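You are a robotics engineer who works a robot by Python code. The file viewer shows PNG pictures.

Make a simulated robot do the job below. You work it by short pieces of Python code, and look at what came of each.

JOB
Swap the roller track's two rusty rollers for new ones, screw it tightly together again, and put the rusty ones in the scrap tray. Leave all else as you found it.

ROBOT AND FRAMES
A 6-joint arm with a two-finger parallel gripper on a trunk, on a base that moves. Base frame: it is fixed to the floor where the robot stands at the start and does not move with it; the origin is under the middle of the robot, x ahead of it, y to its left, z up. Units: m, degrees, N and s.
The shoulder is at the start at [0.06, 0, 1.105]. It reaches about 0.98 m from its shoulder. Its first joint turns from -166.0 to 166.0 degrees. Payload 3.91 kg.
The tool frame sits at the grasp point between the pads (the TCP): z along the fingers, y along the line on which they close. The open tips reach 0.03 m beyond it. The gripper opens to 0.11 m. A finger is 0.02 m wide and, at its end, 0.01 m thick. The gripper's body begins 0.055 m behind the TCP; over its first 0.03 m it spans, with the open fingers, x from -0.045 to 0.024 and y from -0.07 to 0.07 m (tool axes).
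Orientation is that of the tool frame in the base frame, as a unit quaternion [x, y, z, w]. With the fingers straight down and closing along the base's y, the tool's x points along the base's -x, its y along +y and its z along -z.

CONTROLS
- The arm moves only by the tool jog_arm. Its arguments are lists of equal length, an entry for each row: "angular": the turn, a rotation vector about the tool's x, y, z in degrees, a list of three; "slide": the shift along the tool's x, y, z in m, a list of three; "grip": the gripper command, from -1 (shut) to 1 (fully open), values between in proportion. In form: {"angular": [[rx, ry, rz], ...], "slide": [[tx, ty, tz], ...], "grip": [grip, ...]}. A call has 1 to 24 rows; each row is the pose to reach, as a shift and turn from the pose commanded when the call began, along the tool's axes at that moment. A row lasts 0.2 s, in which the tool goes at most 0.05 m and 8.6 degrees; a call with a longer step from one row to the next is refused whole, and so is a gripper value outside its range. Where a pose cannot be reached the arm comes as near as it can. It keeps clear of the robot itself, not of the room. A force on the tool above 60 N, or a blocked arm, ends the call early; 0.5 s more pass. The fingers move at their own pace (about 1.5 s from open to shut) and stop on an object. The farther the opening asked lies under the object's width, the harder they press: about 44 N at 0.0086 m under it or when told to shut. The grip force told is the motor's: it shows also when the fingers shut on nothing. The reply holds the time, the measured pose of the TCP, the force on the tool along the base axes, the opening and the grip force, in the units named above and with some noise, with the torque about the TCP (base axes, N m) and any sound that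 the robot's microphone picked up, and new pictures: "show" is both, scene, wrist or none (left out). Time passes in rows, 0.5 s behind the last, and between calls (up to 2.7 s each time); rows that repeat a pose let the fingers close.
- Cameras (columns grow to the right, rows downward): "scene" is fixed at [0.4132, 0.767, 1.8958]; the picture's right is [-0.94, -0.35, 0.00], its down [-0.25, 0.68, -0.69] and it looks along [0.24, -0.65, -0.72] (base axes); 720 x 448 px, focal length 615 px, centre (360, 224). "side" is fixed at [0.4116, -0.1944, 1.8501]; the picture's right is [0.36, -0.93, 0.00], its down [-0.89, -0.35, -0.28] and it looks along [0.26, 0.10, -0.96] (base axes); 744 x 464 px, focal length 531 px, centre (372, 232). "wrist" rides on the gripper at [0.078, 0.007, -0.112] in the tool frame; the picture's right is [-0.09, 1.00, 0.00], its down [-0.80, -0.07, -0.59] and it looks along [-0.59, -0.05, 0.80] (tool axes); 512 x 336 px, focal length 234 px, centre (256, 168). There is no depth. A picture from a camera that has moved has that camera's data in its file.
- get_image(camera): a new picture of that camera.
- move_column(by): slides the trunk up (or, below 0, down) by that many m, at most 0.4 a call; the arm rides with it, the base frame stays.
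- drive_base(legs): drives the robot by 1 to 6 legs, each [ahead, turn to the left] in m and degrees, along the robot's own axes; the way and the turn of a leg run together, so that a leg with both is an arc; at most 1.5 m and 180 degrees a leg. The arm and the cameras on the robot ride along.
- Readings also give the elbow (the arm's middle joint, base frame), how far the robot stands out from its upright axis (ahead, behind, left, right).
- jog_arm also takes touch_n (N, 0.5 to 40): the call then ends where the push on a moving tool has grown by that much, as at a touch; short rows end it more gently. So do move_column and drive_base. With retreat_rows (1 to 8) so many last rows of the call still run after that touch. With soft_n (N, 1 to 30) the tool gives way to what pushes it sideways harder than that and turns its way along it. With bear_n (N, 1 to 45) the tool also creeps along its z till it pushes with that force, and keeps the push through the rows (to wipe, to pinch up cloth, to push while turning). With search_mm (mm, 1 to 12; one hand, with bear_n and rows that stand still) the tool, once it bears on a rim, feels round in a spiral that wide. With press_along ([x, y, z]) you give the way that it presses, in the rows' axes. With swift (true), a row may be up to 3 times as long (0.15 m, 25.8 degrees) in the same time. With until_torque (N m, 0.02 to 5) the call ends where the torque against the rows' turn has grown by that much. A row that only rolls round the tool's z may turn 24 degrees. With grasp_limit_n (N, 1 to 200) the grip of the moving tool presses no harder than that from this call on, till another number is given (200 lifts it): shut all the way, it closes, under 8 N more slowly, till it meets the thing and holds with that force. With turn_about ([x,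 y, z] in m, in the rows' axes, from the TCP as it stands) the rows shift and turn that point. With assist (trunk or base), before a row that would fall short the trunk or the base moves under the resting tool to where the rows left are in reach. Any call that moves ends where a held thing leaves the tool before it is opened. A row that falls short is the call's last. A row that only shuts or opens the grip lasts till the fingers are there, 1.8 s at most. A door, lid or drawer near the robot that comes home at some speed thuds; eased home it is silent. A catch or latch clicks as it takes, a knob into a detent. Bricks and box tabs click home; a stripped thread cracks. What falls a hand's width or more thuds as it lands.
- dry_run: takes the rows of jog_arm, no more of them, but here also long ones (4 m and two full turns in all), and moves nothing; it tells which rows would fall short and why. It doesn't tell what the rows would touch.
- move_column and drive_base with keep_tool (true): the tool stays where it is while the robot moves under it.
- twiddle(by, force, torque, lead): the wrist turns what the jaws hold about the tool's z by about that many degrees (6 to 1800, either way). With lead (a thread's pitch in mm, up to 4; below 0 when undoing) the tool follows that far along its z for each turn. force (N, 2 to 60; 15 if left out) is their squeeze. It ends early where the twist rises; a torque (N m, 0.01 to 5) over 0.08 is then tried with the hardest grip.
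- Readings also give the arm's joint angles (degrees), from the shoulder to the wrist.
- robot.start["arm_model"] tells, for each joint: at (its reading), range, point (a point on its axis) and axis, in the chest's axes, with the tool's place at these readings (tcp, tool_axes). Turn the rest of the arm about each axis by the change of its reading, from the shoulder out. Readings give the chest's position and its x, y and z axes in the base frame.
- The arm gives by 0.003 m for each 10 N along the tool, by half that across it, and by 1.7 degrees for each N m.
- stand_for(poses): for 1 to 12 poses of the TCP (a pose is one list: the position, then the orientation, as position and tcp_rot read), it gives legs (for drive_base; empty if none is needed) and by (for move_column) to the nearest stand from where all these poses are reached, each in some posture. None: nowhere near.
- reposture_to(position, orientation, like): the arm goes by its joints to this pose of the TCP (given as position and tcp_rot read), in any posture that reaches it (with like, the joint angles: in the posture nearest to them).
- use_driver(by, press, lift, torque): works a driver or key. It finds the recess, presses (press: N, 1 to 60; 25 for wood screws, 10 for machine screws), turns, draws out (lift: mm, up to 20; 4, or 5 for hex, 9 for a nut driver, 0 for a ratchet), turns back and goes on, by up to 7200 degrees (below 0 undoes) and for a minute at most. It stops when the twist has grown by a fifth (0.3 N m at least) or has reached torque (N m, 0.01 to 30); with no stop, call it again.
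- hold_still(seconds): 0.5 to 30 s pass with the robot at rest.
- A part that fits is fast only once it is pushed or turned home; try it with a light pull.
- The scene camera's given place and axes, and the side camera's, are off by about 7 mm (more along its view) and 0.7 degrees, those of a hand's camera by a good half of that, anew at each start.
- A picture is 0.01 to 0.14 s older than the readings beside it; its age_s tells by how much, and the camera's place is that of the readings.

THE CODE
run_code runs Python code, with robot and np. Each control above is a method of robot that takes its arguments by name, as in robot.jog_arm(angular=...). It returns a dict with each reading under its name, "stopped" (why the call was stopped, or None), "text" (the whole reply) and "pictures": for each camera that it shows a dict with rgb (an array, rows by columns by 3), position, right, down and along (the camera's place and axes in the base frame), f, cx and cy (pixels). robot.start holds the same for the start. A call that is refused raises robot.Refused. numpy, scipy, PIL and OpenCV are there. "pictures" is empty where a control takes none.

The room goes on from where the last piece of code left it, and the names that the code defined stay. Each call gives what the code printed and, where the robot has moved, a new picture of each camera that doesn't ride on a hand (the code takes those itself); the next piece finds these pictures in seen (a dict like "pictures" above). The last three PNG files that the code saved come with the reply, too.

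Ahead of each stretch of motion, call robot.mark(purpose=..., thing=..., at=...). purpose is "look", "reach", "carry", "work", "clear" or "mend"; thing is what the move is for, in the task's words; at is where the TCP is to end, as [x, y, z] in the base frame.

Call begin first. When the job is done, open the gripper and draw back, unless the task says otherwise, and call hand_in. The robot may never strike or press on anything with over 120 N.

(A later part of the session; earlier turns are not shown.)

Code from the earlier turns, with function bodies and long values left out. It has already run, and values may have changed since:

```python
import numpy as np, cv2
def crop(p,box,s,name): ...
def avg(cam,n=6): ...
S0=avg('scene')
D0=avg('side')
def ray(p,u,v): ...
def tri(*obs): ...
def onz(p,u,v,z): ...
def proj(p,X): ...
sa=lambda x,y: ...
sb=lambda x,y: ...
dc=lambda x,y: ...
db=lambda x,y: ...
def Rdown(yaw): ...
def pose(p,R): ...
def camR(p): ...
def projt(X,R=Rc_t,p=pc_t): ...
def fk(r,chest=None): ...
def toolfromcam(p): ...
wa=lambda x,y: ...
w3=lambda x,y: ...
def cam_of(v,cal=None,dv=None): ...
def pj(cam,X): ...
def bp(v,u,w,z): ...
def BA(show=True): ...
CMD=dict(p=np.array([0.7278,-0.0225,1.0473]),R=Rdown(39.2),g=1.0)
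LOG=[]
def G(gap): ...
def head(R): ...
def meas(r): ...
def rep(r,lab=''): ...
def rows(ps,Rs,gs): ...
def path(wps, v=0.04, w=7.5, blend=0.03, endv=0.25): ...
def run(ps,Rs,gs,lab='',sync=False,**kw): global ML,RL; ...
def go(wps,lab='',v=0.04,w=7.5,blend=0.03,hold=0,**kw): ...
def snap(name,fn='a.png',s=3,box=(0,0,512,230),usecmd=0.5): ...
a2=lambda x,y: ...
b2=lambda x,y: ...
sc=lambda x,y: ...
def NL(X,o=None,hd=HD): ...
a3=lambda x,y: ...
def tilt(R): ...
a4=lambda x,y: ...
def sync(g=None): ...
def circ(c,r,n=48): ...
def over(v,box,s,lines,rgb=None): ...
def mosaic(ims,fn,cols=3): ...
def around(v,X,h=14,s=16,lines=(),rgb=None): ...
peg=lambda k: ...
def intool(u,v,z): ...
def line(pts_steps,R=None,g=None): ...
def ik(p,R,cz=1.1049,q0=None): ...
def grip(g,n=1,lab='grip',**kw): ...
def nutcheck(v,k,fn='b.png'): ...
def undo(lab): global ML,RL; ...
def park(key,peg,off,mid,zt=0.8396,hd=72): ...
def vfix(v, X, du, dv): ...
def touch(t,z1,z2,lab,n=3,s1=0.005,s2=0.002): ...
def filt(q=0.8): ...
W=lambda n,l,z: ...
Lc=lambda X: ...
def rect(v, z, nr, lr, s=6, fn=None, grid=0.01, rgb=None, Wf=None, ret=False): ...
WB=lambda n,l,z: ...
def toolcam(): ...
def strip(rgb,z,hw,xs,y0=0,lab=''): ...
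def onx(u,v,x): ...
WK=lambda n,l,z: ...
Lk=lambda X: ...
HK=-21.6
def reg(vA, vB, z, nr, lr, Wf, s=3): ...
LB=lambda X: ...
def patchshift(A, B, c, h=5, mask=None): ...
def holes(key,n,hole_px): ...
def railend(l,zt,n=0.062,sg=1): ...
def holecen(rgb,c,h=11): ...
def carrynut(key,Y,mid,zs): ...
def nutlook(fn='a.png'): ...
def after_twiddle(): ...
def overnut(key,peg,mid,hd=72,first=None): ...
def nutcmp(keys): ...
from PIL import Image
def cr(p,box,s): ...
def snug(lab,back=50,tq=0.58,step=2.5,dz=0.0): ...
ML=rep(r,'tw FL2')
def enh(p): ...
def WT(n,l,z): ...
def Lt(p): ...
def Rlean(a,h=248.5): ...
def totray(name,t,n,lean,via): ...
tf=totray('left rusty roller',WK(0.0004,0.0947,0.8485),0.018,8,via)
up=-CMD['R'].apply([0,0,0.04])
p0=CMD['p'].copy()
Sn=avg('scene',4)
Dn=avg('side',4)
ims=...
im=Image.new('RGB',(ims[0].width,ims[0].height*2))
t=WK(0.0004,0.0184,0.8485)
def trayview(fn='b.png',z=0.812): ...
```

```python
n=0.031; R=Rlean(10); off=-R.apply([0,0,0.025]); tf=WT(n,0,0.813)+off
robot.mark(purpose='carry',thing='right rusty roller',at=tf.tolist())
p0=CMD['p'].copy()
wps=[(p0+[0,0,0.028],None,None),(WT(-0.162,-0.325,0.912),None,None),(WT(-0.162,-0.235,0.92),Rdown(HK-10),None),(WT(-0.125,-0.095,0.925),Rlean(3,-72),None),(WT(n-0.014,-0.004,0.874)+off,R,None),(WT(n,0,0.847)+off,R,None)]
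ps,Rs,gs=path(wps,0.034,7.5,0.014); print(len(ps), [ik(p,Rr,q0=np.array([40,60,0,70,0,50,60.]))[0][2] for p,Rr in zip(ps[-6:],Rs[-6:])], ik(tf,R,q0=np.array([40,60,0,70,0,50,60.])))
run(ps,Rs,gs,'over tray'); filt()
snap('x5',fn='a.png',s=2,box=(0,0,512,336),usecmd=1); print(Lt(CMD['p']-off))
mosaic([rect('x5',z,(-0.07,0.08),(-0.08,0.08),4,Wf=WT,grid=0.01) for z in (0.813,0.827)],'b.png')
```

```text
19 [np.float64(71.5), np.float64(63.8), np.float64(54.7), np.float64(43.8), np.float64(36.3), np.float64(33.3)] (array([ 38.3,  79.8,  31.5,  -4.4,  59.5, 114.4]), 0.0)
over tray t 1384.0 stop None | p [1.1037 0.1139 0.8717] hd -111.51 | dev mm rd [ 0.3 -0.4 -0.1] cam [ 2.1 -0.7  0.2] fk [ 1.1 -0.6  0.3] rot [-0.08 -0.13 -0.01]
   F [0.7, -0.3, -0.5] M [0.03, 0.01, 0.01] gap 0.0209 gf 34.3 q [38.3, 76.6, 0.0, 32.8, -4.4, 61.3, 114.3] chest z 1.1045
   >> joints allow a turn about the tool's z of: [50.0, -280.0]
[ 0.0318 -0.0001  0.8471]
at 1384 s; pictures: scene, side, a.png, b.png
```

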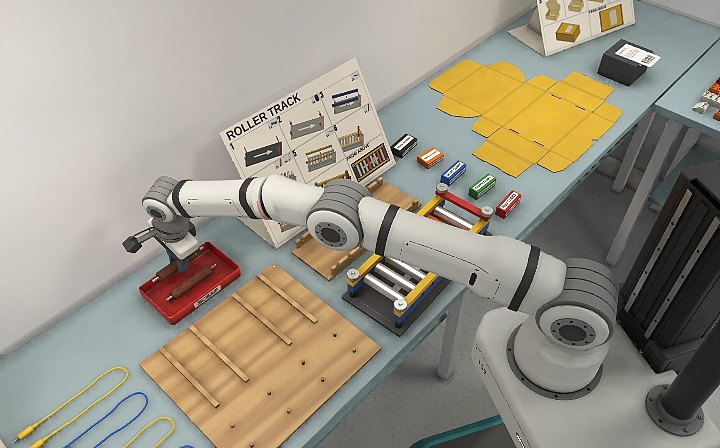

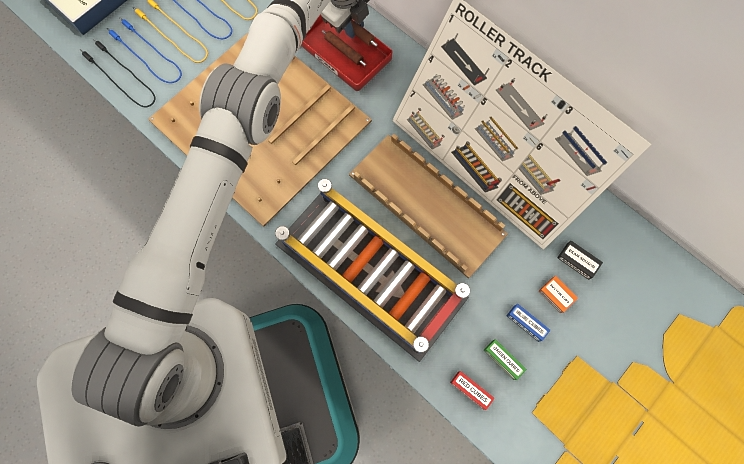

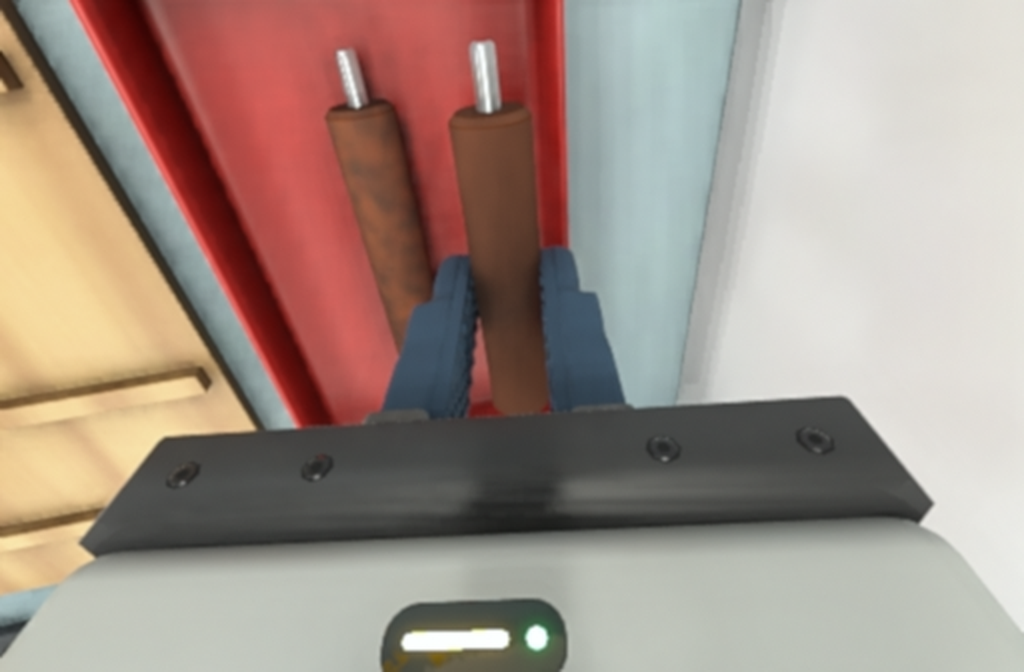

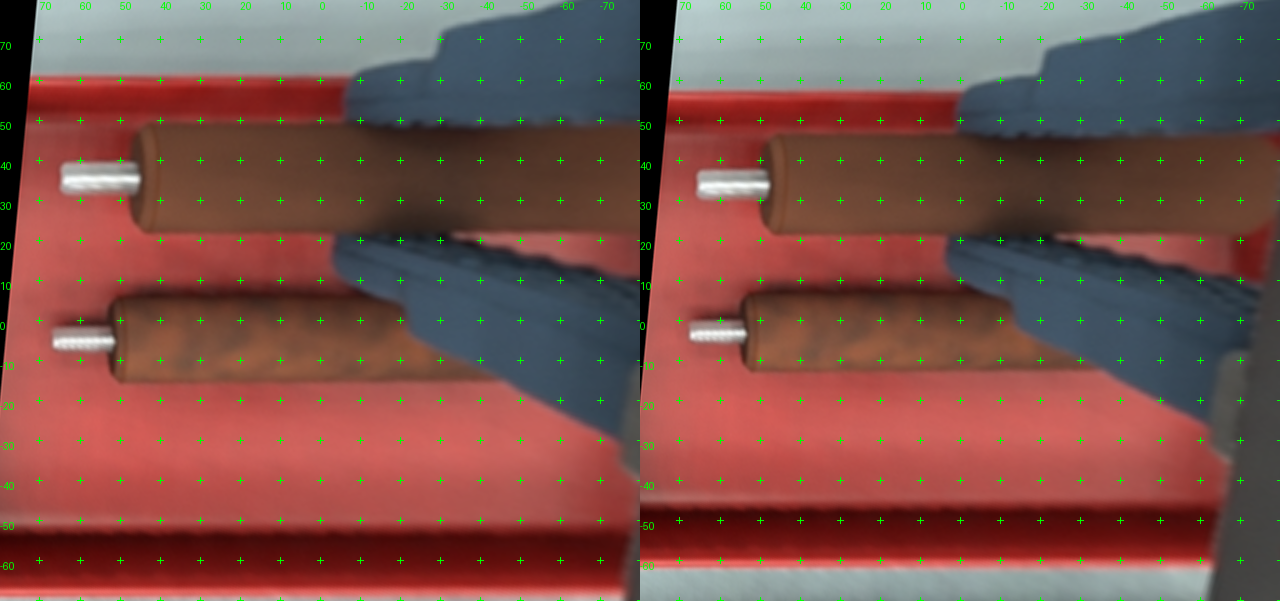

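```python
tf=WT(0.0302,0,0.813)+off
r=run(*line([([tf[0],tf[1],0.853],0.005),([tf[0],tf[1],0.830],0.002)]),'roller down',touch_n=5); CMD['p'][:2]=tf[:2]
print(Lt(ML['p']-off))
snap('x6',fn='a.png',s=3,box=(80,0,420,230),usecmd=1)
```

```text
roller down t 1387.6 stop stopped in row 15: the force on the tool changed by as much as was asked; the commanded pose now lies on the row's line, as far along as the tool got | p [1.1024 0.1144 0.8371] hd -111.51 | dev mm rd [ 0.4 -0.7  6.5] cam [0.5 0.  8.4] fk [0.  0.1 7.3] rot [-0.2  -0.07 -0.01]
   F [-0.6, 0.1, 1.7] M [-0.04, 0.0, 0.03] gap 0.0209 gf 33.8 q [38.2, 79.5, 0.0, 32.2, -4.6, 59.1, 114.6] chest z 1.1045
   >> joints allow a turn about the tool's z of: [50.0, -280.0]
   >> stopped in row 15: the force on the tool changed by as much as was asked; the commanded pose now lies on the row's line, as far along as the tool got
   (synced)
[ 0.0306 -0.0002  0.8125]
at 1388 s; pictures: scene, side, a.png
```

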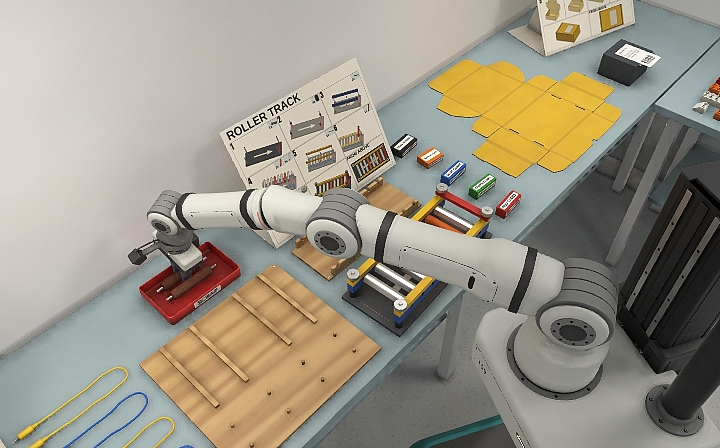

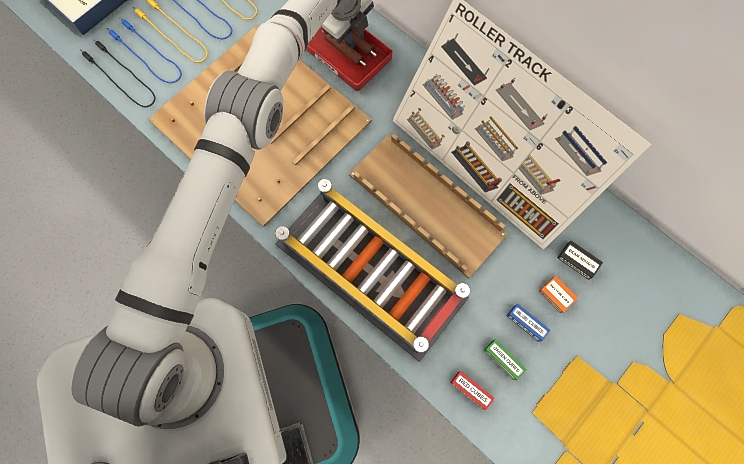

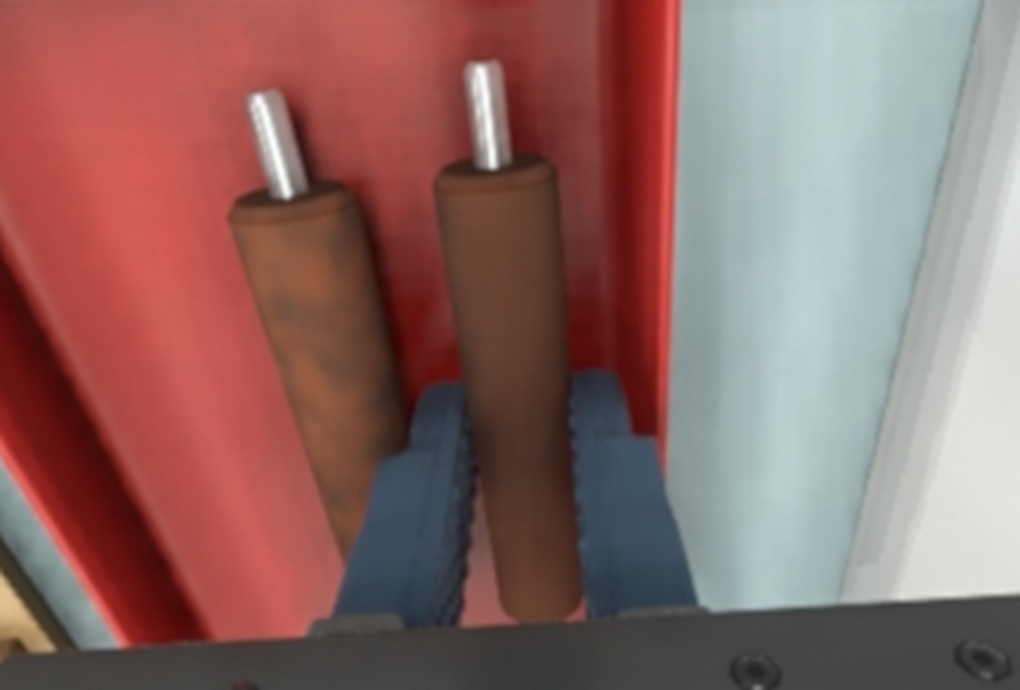

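```python
tE=np.array([0.74,0.17,1.02])
robot.mark(purpose='clear',thing='right rusty roller',at=tE.tolist())
grip(G(0.0258),1,'let go')
p0=CMD['p'].copy(); up=-CMD['R'].apply([0,0,1.0])
r=go([(p0+0.035*up,None,None),(p0+0.07*up+[-0.02,0.005,0],None,G(0.035)),(tE,Rdown(248.5),1.0)],'draw back',v=0.04,blend=0.018)
Sn=avg('scene',8);Dn=avg('side',8)
trayview('b.png')
snap('xE',fn='a.png',s=2,box=(0,0,512,336),usecmd=0)
```

```text
let go t 1388.3 stop None | p [1.1028 0.1145 0.8374] hd -111.51 | dev mm rd [ 0.5 -0.6 -0.9] cam [0.7 0.  0.9] fk [1.1 0.1 1.5] rot [-0.2  -0.13 -0.01]
   F [-0.25, 0.16, 0.62] M [0.02, -0.02, 0.0] gap 0.0258 gf 0.1 q [38.2, 79.5, 0.0, 32.0, -4.6, 59.1, 114.6] chest z 1.1045
   >> joints allow a turn about the tool's z of: [50.0, -280.0]
draw back t 1391.5 stop None | p [0.7397 0.171  1.0188] hd -111.53 | dev mm rd [-0.4  1.6 -1.2] cam [-0.6 -0.5 -1.4] fk [ 0.1  1.1 -1.2] rot [ 0.03 -0.44 -0.03]
   F [-0.6, -0.6, -0.3] M [-0.03, 0.02, -0.02] gap 0.108 gf 0.1 q [31.7, 17.6, 0.0, 120.7, -0.1, 41.3, 119.1] chest z 1.1045
   >> joints allow a turn about the tool's z of: [50.0, -290.0]
at 1391 s; pictures: scene, side, b.png, a.png
```

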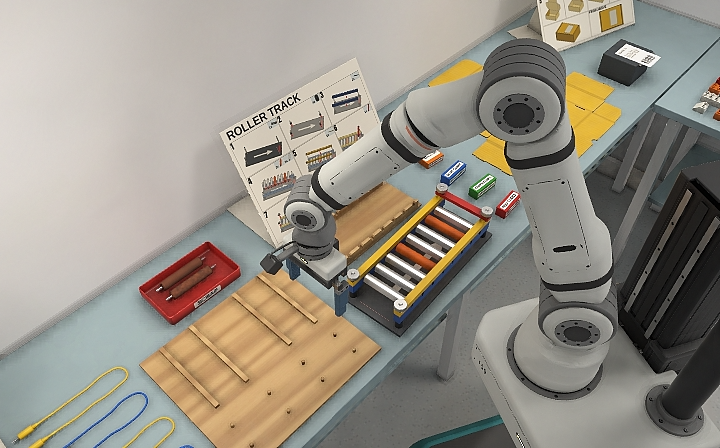

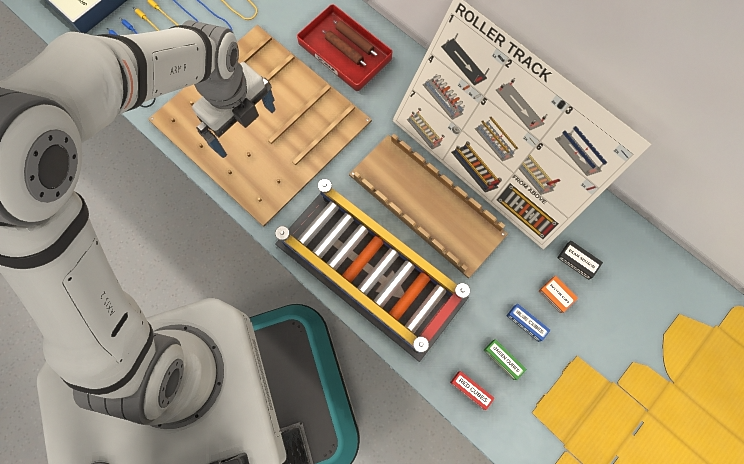

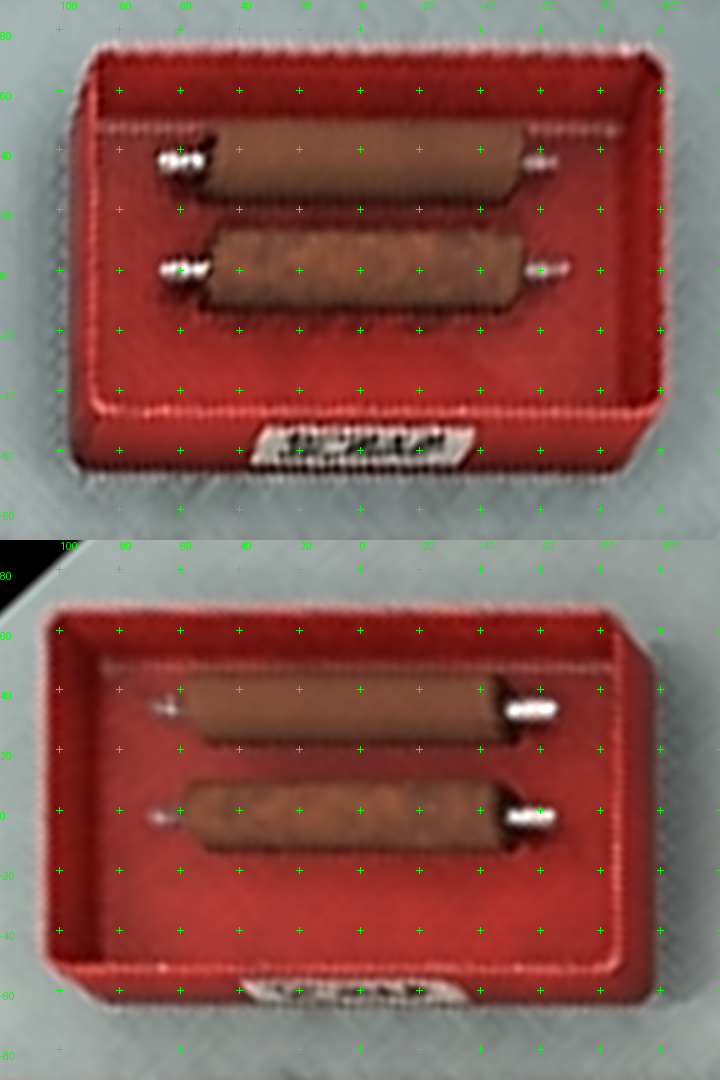

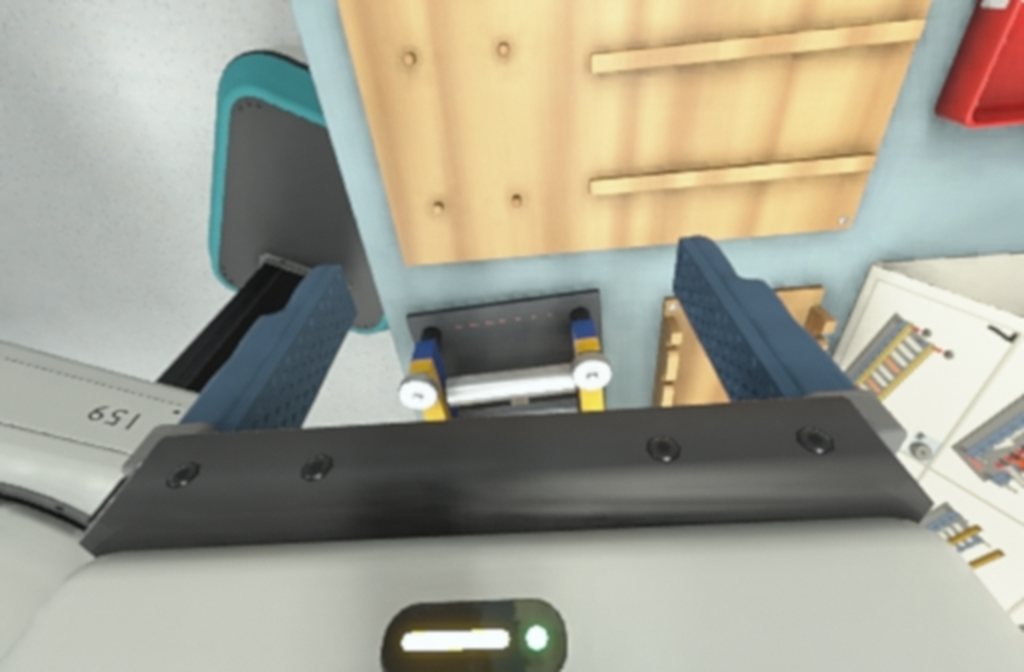

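```python
nutcmp(['FR','NR','NL','FL'])
def two(a,b,box,s,fn):
    x,y=cr(a,box,s),cr(b,box,s); im=Image.new('RGB',(x.width*2,x.height)); im.paste(x,(0,0)); im.paste(y,(x.width,0)); im.save(fn)
two(S0,Sn,(335,170,505,345),4,'a.png'); two(D0,Dn,(265,130,515,370),3,'b.png')
im=Image.new('RGB',(744*2,464+448))
for i,(a,b) in enumerate(((S0,Sn),(D0,Dn))):
    im.paste(Image.fromarray(np.clip(a['rgb'],0,255).astype(np.uint8)),(0,448*i)); im.paste(Image.fromarray(np.clip(b['rgb'],0,255).astype(np.uint8)),(744,448*i))
im.save('c.png')
print(set(l for _,_,_,rr in LOG for l in rr['text'].split('\n') if any(w in l for w in ('sound','thud','crack','click','heard'))))
print('max force',max(np.linalg.norm(rr['ft_force']) for _,_,_,rr in LOG))
```

```text
FR S (array([0.0204, 0.0725], dtype=float32), 0.9768956303596497)
FR D (array([-0.0502,  0.064 ], dtype=float32), 0.9829760789871216)
NR S (array([-0.01  , -0.0133], dtype=float32), 0.9567281603813171)
NR D (array([0.0082, 0.047 ], dtype=float32), 0.9802334904670715)
NL S (array([0.0111, 0.0524], dtype=float32), 0.9698253273963928)
NL D (array([0.0775, 0.1057], dtype=float32), 0.9534932374954224)
FL S (array([0.0778, 0.0828], dtype=float32), 0.9701904058456421)
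FL D (array([0.0192, 0.0016], dtype=float32), 0.989369809627533)
set()
max force 3.484250278036869
at 1391 s; pictures: a.png, b.png, c.png
```

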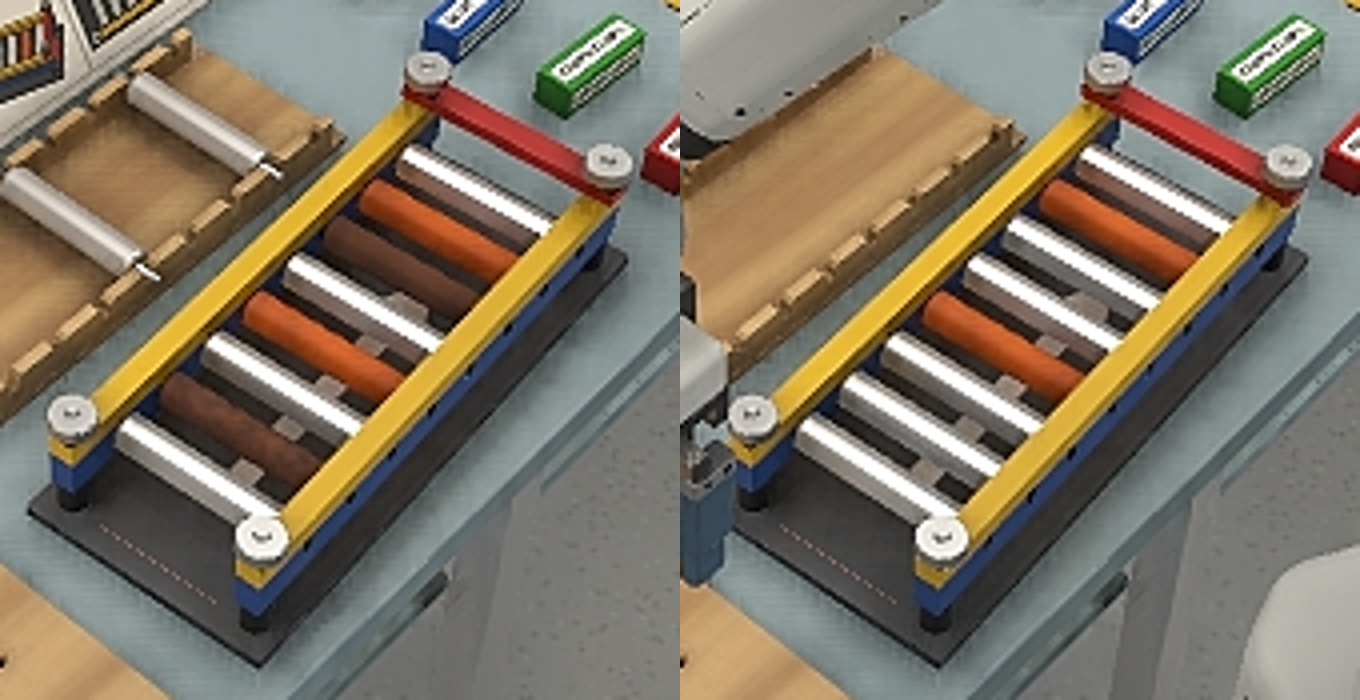

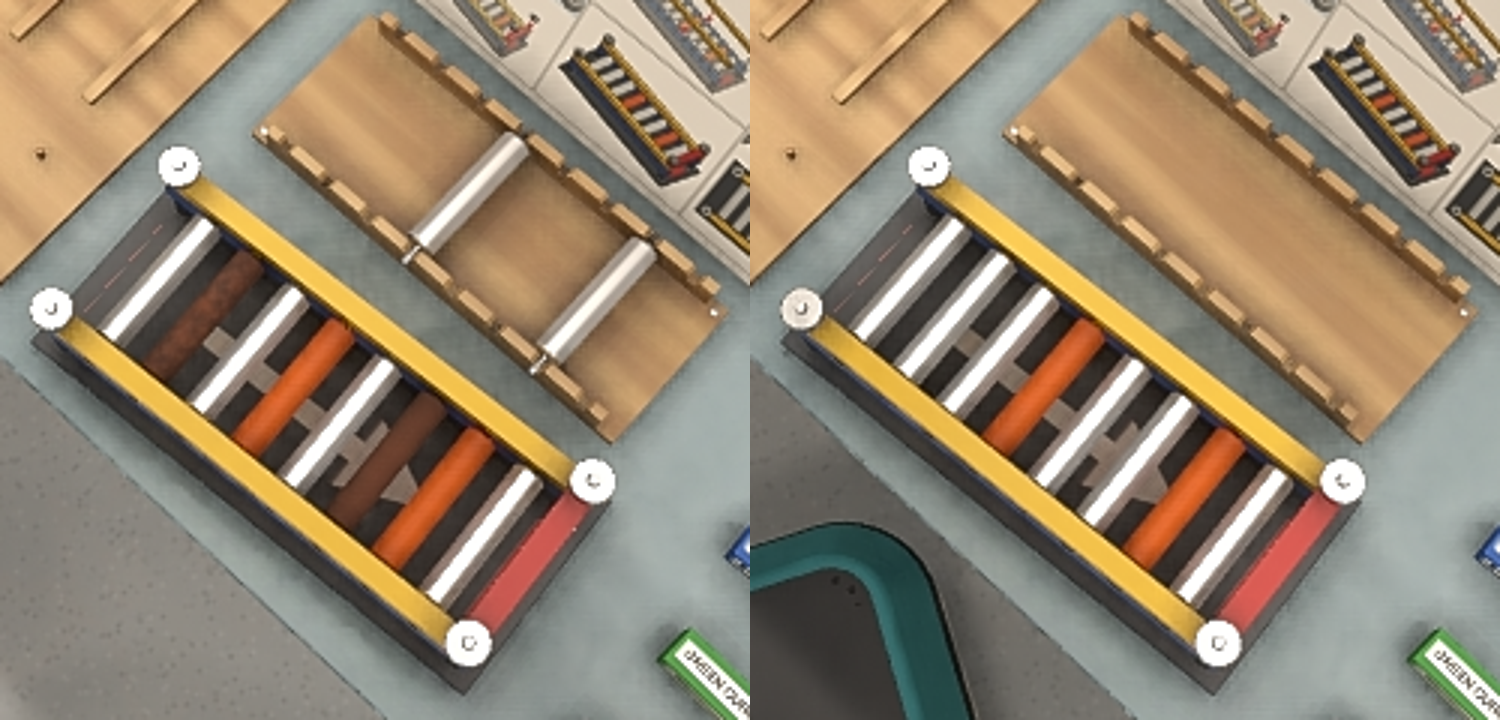

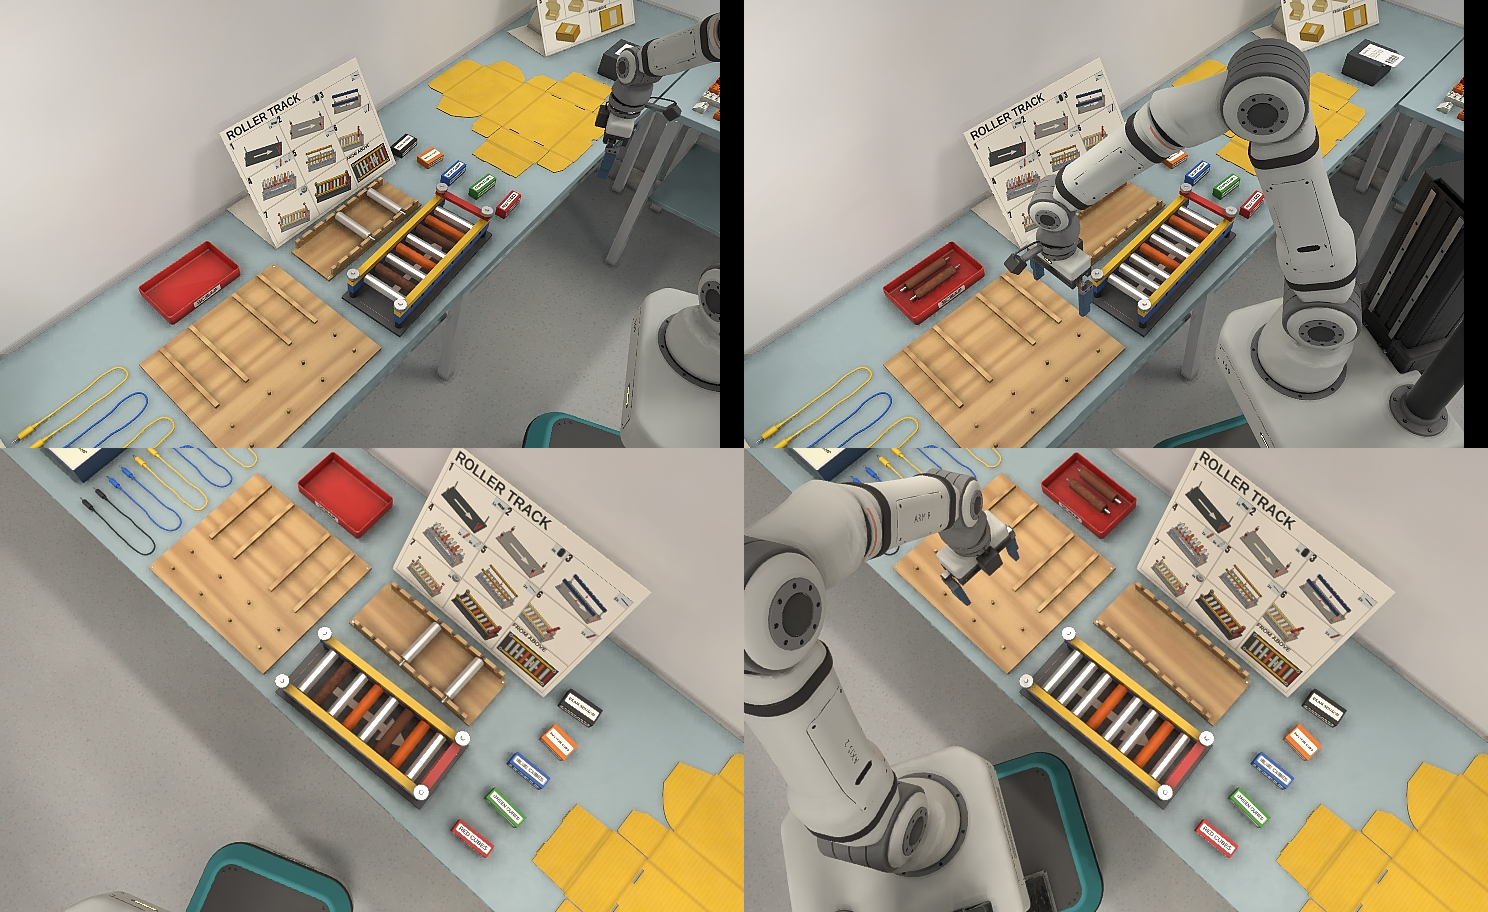

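Request:
hand_in()

```text
Handed in.
```

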